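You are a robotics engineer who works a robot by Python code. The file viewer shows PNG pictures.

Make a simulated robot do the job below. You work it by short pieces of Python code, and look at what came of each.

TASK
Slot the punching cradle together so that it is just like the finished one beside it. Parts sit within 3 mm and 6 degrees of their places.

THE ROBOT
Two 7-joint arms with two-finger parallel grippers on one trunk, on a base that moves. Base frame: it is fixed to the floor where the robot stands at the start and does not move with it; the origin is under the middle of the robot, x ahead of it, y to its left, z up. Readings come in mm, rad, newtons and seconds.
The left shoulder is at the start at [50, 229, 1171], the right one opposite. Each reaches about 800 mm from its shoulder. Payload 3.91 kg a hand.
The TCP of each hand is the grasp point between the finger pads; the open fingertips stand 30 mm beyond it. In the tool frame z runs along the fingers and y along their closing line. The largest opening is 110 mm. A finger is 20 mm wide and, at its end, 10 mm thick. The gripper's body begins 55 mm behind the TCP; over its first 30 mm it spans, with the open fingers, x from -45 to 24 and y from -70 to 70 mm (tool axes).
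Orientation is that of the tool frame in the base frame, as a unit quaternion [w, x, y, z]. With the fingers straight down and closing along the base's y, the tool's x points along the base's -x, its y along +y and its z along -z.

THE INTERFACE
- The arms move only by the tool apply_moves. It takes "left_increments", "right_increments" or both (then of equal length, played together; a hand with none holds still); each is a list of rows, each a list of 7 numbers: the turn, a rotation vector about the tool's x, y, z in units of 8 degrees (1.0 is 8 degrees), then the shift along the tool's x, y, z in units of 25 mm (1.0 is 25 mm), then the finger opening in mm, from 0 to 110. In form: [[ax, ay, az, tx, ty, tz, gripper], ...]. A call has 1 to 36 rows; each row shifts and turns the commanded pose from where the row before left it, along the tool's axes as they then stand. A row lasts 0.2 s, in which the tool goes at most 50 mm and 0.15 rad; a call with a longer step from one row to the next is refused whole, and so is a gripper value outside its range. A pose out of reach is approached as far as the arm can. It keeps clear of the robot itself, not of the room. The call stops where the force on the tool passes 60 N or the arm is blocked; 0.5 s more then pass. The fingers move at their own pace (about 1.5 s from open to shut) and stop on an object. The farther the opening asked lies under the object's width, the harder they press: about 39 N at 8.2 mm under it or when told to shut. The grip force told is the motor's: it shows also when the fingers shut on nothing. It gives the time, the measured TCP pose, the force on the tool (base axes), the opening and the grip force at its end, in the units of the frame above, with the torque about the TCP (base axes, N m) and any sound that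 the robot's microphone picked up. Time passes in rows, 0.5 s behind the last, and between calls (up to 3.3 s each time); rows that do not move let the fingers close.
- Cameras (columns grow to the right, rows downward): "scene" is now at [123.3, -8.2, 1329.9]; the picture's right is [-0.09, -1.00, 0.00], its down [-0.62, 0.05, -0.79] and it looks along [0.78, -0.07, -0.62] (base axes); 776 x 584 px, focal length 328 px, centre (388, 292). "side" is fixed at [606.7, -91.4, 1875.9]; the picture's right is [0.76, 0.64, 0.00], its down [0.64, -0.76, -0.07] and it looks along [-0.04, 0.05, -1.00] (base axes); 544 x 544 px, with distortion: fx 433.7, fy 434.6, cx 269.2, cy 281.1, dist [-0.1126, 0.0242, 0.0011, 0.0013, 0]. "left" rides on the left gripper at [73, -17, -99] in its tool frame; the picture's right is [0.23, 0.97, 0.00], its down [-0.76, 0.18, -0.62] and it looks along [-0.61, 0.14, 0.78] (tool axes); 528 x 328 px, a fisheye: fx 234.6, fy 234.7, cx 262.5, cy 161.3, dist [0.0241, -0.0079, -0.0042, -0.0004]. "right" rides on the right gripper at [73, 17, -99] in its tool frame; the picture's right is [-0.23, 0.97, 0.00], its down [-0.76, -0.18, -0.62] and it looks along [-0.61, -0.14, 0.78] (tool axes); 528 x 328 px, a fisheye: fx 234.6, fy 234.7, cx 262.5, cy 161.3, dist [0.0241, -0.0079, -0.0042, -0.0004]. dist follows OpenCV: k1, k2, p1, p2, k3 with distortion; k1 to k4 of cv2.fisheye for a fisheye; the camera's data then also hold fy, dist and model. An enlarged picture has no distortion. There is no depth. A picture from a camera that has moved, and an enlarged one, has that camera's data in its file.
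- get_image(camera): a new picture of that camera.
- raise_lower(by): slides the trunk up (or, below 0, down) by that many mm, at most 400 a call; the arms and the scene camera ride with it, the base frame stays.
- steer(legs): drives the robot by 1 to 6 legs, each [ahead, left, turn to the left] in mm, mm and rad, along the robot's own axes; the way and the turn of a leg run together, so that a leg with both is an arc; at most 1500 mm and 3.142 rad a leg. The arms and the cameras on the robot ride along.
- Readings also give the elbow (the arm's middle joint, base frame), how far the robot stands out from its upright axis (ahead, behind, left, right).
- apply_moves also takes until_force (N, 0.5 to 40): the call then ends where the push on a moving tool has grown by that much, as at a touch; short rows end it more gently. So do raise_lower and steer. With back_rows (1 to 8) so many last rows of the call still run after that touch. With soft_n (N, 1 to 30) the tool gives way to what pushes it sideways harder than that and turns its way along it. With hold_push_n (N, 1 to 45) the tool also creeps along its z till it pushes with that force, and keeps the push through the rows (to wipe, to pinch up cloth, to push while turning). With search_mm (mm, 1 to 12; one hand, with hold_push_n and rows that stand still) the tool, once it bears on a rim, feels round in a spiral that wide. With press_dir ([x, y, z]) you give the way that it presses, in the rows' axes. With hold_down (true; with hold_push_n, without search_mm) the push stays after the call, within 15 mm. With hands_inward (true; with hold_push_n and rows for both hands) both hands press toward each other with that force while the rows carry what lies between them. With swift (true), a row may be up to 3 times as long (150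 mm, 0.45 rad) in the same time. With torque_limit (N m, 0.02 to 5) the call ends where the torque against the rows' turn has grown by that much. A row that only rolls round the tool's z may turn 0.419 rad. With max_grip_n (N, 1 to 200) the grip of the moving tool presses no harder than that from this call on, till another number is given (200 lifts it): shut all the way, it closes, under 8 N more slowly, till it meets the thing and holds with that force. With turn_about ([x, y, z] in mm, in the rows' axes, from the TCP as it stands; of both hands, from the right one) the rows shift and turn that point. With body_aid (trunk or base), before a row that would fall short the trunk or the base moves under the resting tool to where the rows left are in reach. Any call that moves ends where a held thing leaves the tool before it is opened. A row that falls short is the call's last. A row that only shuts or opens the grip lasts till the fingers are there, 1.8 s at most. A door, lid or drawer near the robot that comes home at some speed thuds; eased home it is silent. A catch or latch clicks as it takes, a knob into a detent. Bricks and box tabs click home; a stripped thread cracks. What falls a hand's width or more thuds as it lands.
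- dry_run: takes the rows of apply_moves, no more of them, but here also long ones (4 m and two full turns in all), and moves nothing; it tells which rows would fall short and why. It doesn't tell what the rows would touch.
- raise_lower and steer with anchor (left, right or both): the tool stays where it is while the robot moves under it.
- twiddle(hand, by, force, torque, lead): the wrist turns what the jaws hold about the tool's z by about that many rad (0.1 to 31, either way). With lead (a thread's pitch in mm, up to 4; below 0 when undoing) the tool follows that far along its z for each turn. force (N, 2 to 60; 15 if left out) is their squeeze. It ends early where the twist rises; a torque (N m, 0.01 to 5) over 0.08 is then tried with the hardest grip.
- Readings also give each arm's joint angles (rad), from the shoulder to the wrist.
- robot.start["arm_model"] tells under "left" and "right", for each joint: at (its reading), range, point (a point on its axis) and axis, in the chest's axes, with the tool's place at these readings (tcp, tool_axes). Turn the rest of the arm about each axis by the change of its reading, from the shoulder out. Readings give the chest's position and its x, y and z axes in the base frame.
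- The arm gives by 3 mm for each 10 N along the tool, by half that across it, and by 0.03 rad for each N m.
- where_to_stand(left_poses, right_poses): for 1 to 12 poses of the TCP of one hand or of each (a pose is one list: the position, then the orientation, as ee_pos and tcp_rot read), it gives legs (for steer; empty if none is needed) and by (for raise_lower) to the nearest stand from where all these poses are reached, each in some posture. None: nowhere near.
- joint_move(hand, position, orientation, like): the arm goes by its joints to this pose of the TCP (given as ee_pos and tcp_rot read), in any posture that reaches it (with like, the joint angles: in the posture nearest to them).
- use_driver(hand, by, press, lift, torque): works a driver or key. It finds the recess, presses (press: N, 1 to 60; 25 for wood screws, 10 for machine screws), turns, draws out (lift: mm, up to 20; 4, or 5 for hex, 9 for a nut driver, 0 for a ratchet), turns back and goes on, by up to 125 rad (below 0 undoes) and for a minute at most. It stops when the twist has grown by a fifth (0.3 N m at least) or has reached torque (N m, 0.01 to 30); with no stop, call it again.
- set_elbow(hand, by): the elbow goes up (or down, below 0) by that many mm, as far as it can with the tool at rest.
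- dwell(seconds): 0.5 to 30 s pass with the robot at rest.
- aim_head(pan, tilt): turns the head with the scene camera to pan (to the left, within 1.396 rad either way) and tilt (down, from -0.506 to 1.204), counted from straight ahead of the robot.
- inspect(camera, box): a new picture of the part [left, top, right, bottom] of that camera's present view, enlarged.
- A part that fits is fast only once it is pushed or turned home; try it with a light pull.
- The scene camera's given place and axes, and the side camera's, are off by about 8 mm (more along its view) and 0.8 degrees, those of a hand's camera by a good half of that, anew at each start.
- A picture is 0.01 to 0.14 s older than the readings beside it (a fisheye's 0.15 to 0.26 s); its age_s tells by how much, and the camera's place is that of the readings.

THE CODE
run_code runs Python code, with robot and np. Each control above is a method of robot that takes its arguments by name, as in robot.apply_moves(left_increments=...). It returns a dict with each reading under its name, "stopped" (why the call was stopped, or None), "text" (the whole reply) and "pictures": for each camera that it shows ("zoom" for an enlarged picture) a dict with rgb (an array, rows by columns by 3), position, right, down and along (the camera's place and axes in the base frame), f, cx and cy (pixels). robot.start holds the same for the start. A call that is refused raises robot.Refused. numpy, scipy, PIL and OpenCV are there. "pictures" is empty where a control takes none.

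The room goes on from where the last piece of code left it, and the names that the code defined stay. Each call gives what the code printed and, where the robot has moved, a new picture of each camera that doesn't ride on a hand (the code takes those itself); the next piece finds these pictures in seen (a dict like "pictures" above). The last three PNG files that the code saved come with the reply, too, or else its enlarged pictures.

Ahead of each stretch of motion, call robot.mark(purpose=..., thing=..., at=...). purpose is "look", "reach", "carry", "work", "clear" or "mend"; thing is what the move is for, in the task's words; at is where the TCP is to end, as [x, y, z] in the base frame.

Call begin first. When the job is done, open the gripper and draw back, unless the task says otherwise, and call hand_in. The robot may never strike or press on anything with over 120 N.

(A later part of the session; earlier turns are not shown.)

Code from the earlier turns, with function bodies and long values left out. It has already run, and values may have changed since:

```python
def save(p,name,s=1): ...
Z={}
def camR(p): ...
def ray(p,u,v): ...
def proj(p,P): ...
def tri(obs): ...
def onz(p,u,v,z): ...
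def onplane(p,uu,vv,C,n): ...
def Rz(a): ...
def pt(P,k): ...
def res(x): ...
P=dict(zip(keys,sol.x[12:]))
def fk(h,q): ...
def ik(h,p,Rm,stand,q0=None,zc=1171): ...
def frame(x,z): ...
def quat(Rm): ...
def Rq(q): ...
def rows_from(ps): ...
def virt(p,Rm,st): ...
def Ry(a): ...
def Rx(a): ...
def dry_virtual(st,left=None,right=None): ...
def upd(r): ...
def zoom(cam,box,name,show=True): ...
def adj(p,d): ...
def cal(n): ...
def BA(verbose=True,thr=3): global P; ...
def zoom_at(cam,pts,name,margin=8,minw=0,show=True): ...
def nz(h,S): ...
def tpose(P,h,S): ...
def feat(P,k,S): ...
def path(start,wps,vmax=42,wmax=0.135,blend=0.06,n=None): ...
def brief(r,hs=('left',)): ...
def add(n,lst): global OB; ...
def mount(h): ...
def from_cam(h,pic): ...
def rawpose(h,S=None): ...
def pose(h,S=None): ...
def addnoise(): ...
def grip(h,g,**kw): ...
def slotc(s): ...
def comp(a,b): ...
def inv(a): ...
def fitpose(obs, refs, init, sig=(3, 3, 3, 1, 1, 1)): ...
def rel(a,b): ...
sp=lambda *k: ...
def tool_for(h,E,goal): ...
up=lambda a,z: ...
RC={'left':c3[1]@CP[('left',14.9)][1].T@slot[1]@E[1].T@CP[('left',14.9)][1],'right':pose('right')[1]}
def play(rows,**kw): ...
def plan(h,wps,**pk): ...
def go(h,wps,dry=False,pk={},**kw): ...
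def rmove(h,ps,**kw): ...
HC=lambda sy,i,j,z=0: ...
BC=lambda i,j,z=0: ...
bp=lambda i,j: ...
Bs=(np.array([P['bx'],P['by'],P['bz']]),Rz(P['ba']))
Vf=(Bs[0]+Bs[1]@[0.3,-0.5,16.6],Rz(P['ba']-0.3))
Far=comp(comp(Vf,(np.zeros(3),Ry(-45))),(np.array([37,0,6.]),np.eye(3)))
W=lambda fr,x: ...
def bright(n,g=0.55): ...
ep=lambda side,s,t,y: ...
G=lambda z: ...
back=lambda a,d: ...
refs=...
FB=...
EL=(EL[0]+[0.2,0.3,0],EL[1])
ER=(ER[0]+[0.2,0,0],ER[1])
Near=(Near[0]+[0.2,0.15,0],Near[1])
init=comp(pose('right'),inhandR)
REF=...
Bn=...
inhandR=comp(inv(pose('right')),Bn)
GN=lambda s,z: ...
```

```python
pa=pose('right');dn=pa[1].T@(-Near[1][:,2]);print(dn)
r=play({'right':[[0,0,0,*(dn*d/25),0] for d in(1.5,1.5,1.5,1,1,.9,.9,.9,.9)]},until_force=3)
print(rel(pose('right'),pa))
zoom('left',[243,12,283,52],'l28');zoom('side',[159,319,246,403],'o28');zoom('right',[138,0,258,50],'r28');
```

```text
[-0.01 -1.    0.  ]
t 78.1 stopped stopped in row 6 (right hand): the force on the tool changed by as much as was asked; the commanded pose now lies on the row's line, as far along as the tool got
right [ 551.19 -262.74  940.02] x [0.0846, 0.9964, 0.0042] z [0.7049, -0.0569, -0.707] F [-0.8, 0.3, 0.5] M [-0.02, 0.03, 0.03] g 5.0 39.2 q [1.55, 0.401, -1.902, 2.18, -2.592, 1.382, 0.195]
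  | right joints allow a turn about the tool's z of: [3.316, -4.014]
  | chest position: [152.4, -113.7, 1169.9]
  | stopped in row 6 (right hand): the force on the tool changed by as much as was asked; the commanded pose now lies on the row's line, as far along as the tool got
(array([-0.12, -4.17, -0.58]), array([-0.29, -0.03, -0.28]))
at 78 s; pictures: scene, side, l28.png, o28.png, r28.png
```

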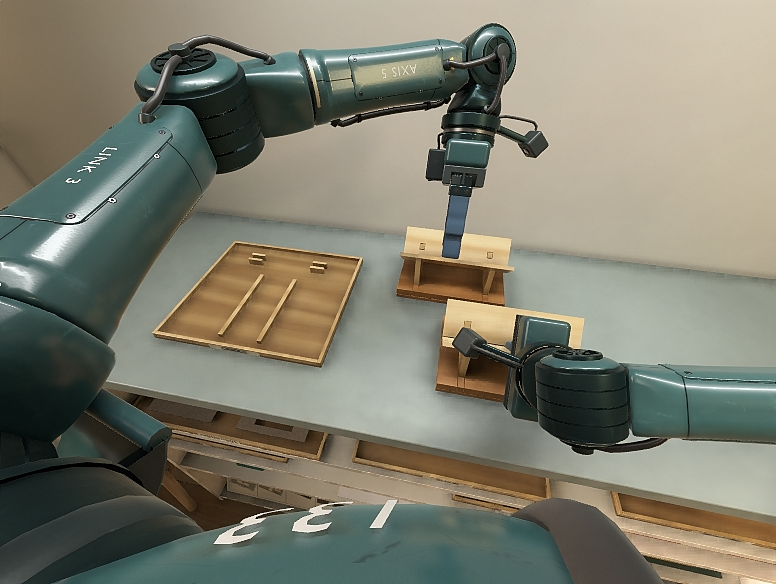

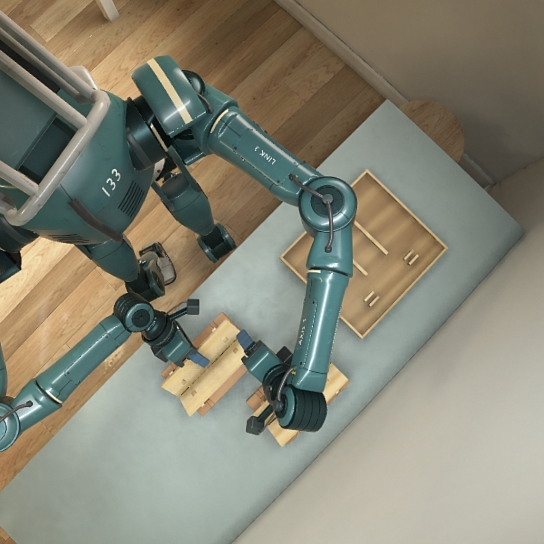

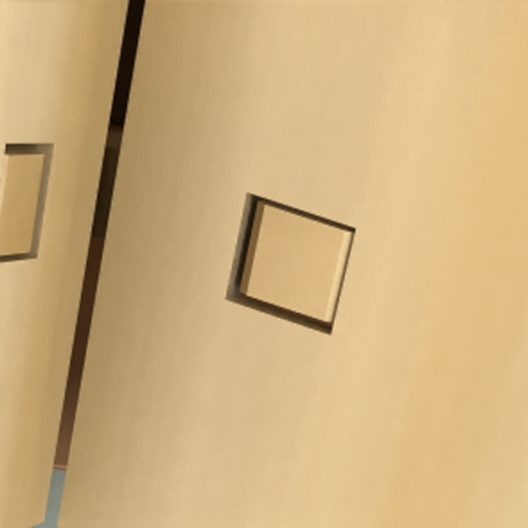

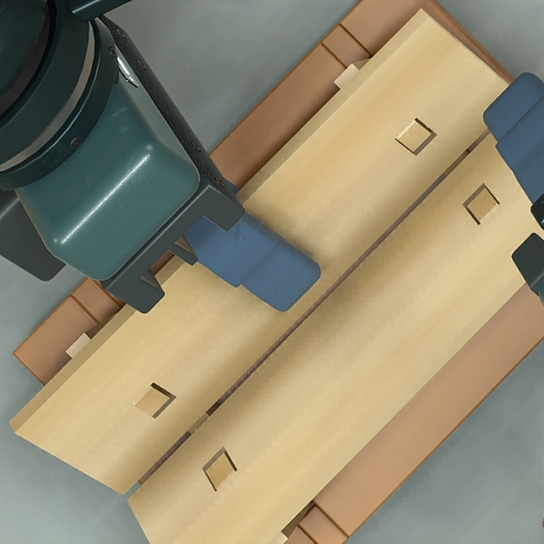

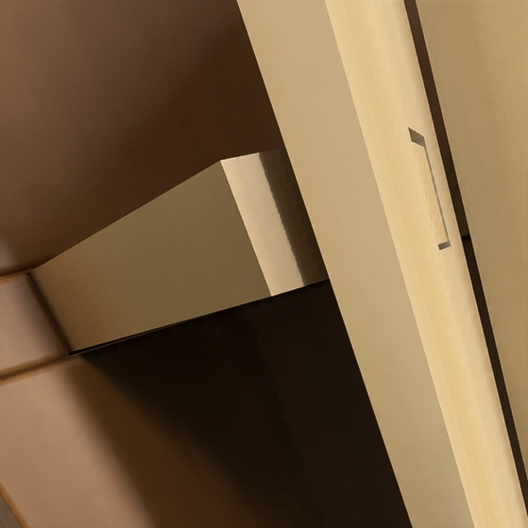

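```python
pr=pose('right');bk=back(pr,55)
end=bk[0]+[0,-150,70]
robot.mark(purpose='clear',thing='second board',at=end.tolist())
grip('right',22)
r=go('right',[(bk[0],RC['right'],22),(back(pr,70)[0],RC['right'],22),(end,RC['right'],22)],pk=dict(vmax=22,blend=0.04))
zoom('scene',[425,285,610,424],'s29');zoom('side',[153,303,273,423],'o29');zoom('left',[200,0,330,90],'l29');
```

```text
t 78.6 stopped None
right [ 551.17 -262.83  939.9 ] x [0.0845, 0.9964, 0.0042] z [0.7047, -0.0568, -0.7073] F [-0.4, 0.2, -0.2] M [0.04, 0.02, 0.03] g 22.2 0.0 q [1.548, 0.403, -1.902, 2.18, -2.592, 1.382, 0.195]
  | left_mean force: [0.17, 0.13, 0.09]
  | right_mean force: [-0.2, 0.15, 0.15]
  | right joints allow a turn about the tool's z of: [3.316, -4.014]
  | chest position: [152.5, -113.7, 1170.0]
t 81.7 stopped None
right [ 513.38 -408.11 1049.79] x [0.0837, 0.9965, 0.0064] z [0.7043, -0.0547, -0.7078] F [-0.3, 0.6, 0.4] M [0.03, -0.01, 0.01] g 22.2 0.1 q [1.81, 1.038, -1.775, 2.41, -2.241, 1.189, -0.264]
  | right joints allow a turn about the tool's z of: [3.491, -3.142]
  | chest position: [154.1, -115.8, 1170.0]
at 82 s; pictures: scene, side, s29.png, o29.png, l29.png
```

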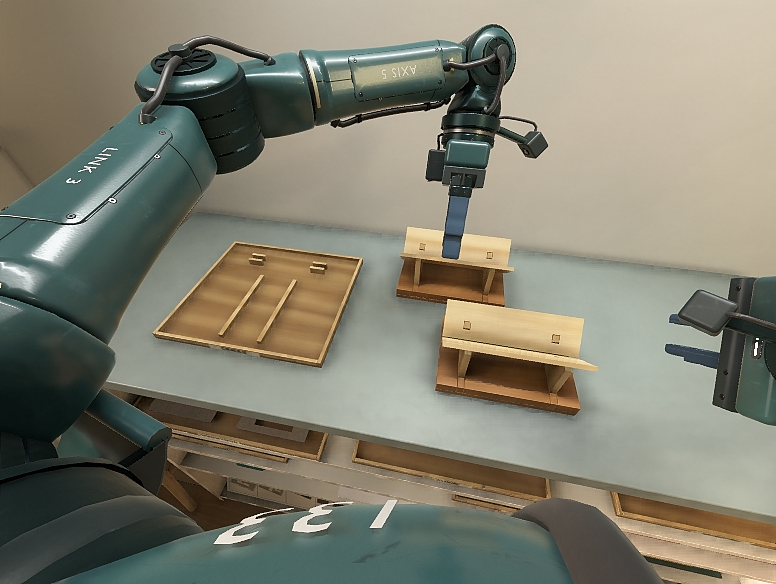

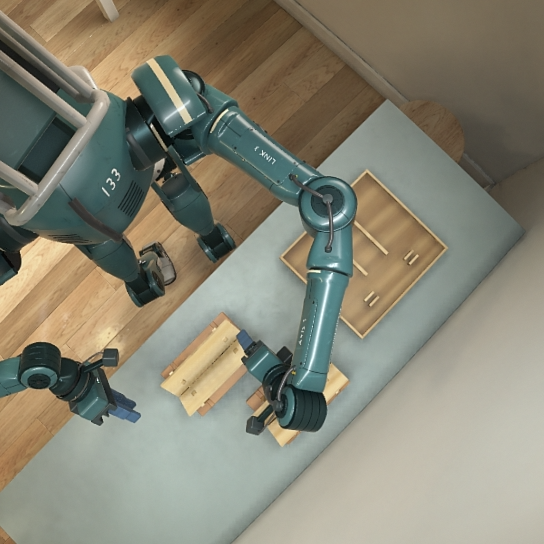

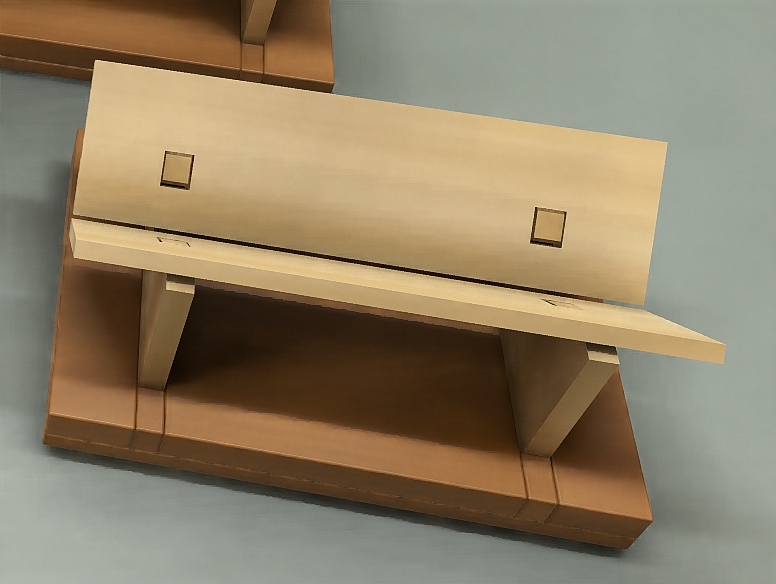

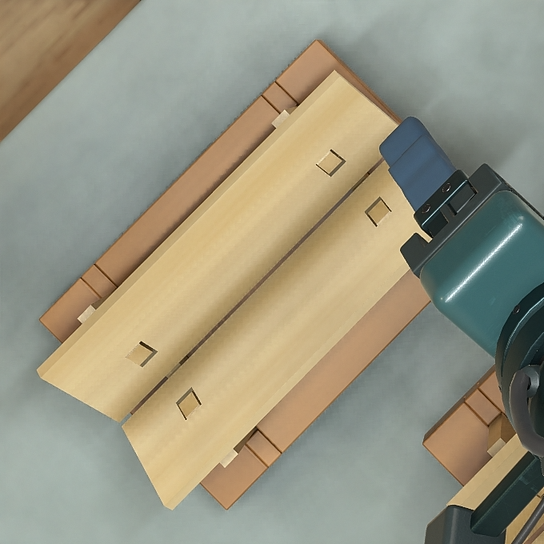

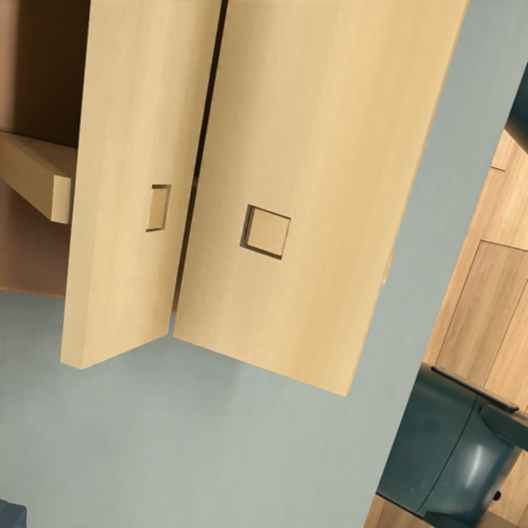

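```python
refs={'s29':[(bp(1,1),78,128),(bp(-1,1),48,414),(bp(-1,-1),653,520)],'o29':[(bp(1,-1),226,509),(bp(-1,-1),39,320),(bp(-1,1),317,39)]}
FB2=fitpose({'s29':[(BC(1,1),95,60),(BC(1,-1),667,142),(BC(-1,-1),644,305),(BC(-1,1),72,213),(HC(1,1,1),165,150),(HC(1,-1,-1),190,190),(HC(-1,1,1),533,206),(HC(-1,-1,-1),563,248)],
'o29':[(BC(-1,-1),121,427),(BC(1,-1,-6),171,510),(HC(1,-1,1),379,196),(HC(1,-1,-1),365,212),(HC(1,1,1),391,211),(HC(1,1,-1),376,227),(HC(-1,-1,1),191,387),(HC(-1,-1,-1),176,403),(HC(-1,1,1),202,404),(HC(-1,1,-1),187,420)]},refs,Far)
NB2=fitpose({'s29':[(BC(-1,-1),72,218),(BC(1,-1),76,237),(BC(1,-1,-6),74,257),(BC(1,1),726,346),(BC(1,1,-6),723,365),(BC(-1,1),645,310)],
'o29':[(BC(1,-1,-6),334,70),(BC(1,1,-6),36,370),(BC(1,1),41,377),(BC(-1,1),119,422),(HC(-1,1,-1),330,149),(HC(-1,-1,-1),346,162),(HC(-1,-1,1),331,177),(HC(1,1,-1),141,341),(HC(1,-1,-1),158,351),(HC(1,-1,1),142,367)]},refs,Near)
Vm=(Bs[0]+[0,0,P['vz']-P['bz']],Bs[1])
for nm,Bq,a in(('far',FB2,0),('near',NB2,180)):
    print(nm,rel(Bq,comp(comp(Vm,(np.zeros(3),Rz(a)@Ry(-45))),(np.array([P['s0']+29,0,6.]),np.eye(3)))))
zoom_at('side',[W(Vf,[0,-65,25])],'o30',minw=66);zoom_at('right',[W(Vf,[i*70,j,k]) for i in(-1,1) for j in(-100,-40) for k in(-20,55)],'r30');zoom_at('scene',[W(Vf,[-25,-70,25])],'s30',minw=90);
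```

```text
s29 ref err [[-0.1, -0.7], [1.0, -0.1], [1.3, 0.4]]
o29 ref err [[0.2, 1.0], [-0.7, -0.7], [-1.5, -0.2]]
delta [-0.8   0.14 -0.86  0.11  0.13  0.15] sd [0.21 0.16 0.35 0.23 0.71 0.15] 
res [0.2, -0.8, 0.7, -0.3, -0.1, 0.1, 0.8, 1.1, -0.0, 0.3, -1.1, -0.2, 2.5, 0.6, -1.7, -0.4, 0.6, -0.8, 1.1, 0.3, 0.6, 0.3, -0.6, -0.4, 0.4, 0.2, 0.2, -0.3, 0.3, 0.2, 0.0, -0.3, -0.6, 0.2, -1.1, -0.0]
s29 ref err [[-0.1, -0.7], [1.0, -0.1], [1.3, 0.4]]
o29 ref err [[0.2, 1.0], [-0.7, -0.7], [-1.5, -0.2]]
delta [-0.09  0.22 -1.04  0.16 -0.03 -0.01] sd [0.18 0.16 0.38 0.19 0.35 0.11] 
res [-0.7, -0.5, 0.4, 1.7, -0.2, -0.3, 0.5, -0.3, 0.7, -0.1, -1.4, 0.6, 0.5, 0.1, 0.1, -0.5, -1.0, 0.4, 0.2, 0.4, 1.0, 0.4, 0.2, -0.4, 0.0, -0.2, -0.4, -0.1, -0.4, 0.4, 0.2, -0.1]
far (array([-1.19, -0.54, -0.54]), array([-0.03,  0.14, -0.18]))
near (array([-1.23,  0.01, -0.76]), array([-0.33,  0.01, -0.1 ]))
o30 [155. 355. 221. 421.] 7.98 times;
r30 [ 93.   0. 284.  74.] 1.87 times;
s30 [520. 318. 610. 408.] 6.49 times;
at 82 s; pictures: o30.png, r30.png, s30.png
```

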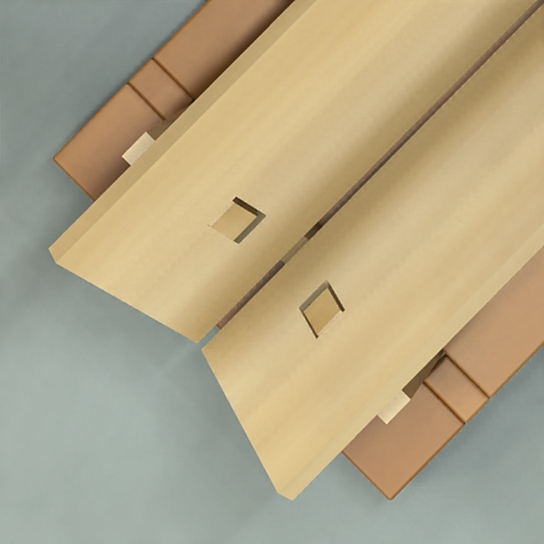

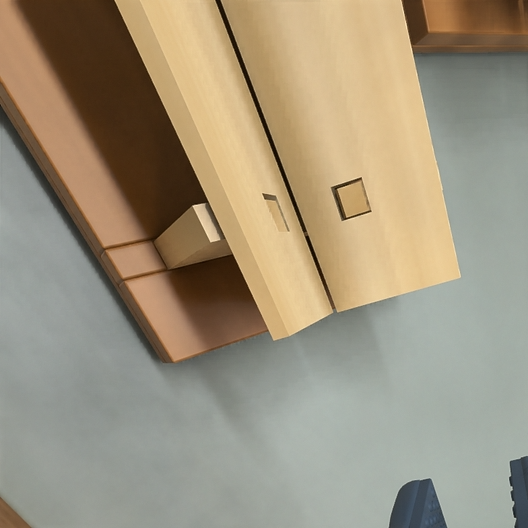

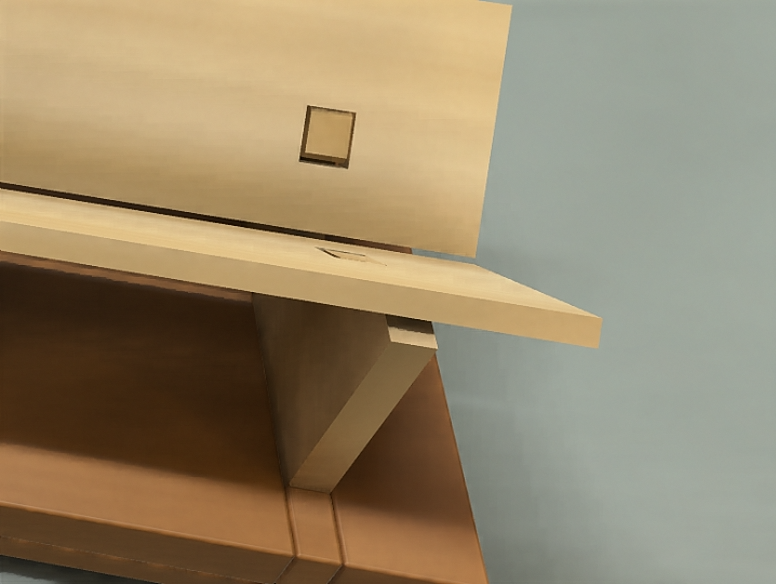

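```python
pl=pose('left');end=pl[0]+[-30,170,25]
rl=plan('left',[(end,RC['left'],100)],vmax=30);rr=[[0,0,0,0,0,0,100]]*len(rl)
d=robot.dry_run(left_increments=rl,right_increments=rr)['text'];print(d)
if d.startswith('every'):
    robot.mark(purpose='clear',thing='punching cradle',at=end.tolist())
    r=play({'left':rl,'right':rr})
zoom('side',[150,280,360,460],'o31');zoom('scene',[380,210,620,425],'s31');
```

```text
every row is in reach
t 83.8 stopped None
left [ 617.85    8.35 1094.79] x [-0.0856, -0.9963, -0.01] z [-0.457, 0.0482, -0.8882] F [0.0, -0.5, -0.4] M [0.02, -0.05, -0.02] g 100.2 0.1 q [1.946, 0.902, -1.798, 1.62, -0.942, 1.908, -0.555]
right [ 514.38 -407.95 1048.56] x [0.0822, 0.9966, 0.005] z [0.7051, -0.0546, -0.707] F [-0.3, 0.6, 0.3] M [0.02, 0.0, 0.01] g 99.6 0.1 q [1.812, 1.04, -1.773, 2.41, -2.238, 1.189, -0.267]
  | left joints allow a turn about the tool's z of: [2.443, -3.84]
  | right joints allow a turn about the tool's z of: [3.491, -3.142]
  | chest position: [153.8, -115.5, 1169.6]
at 84 s; pictures: scene, side, o31.png, s31.png
```

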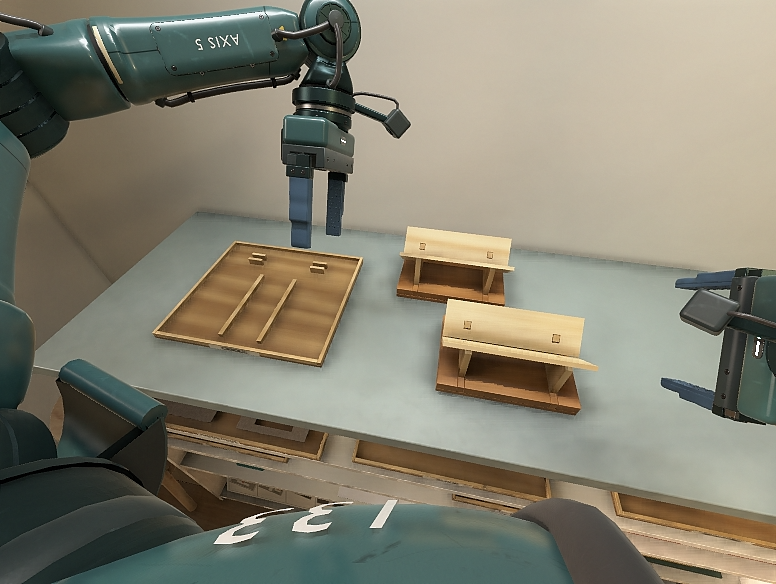

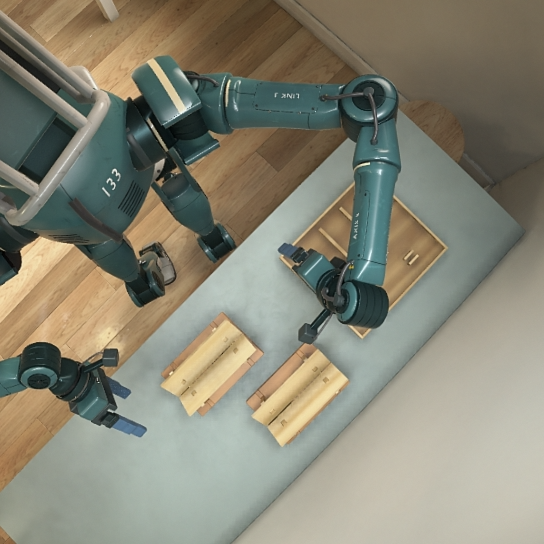

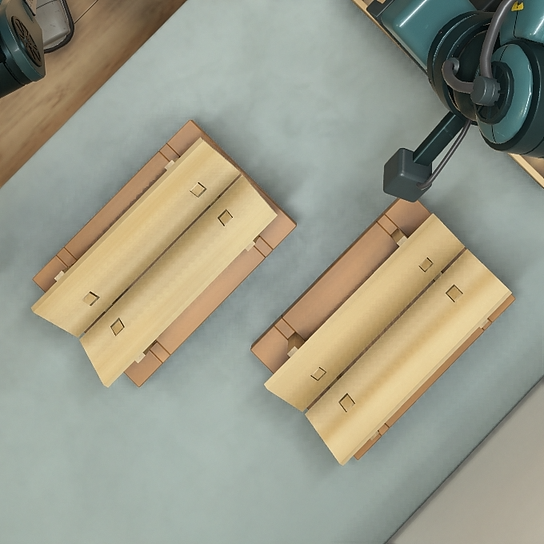

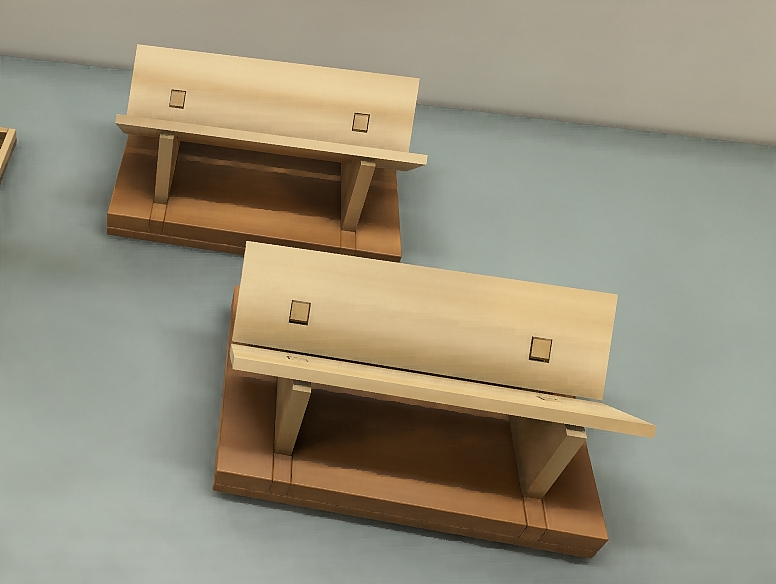

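Request:
hand_in()

```text
Handed in.
```

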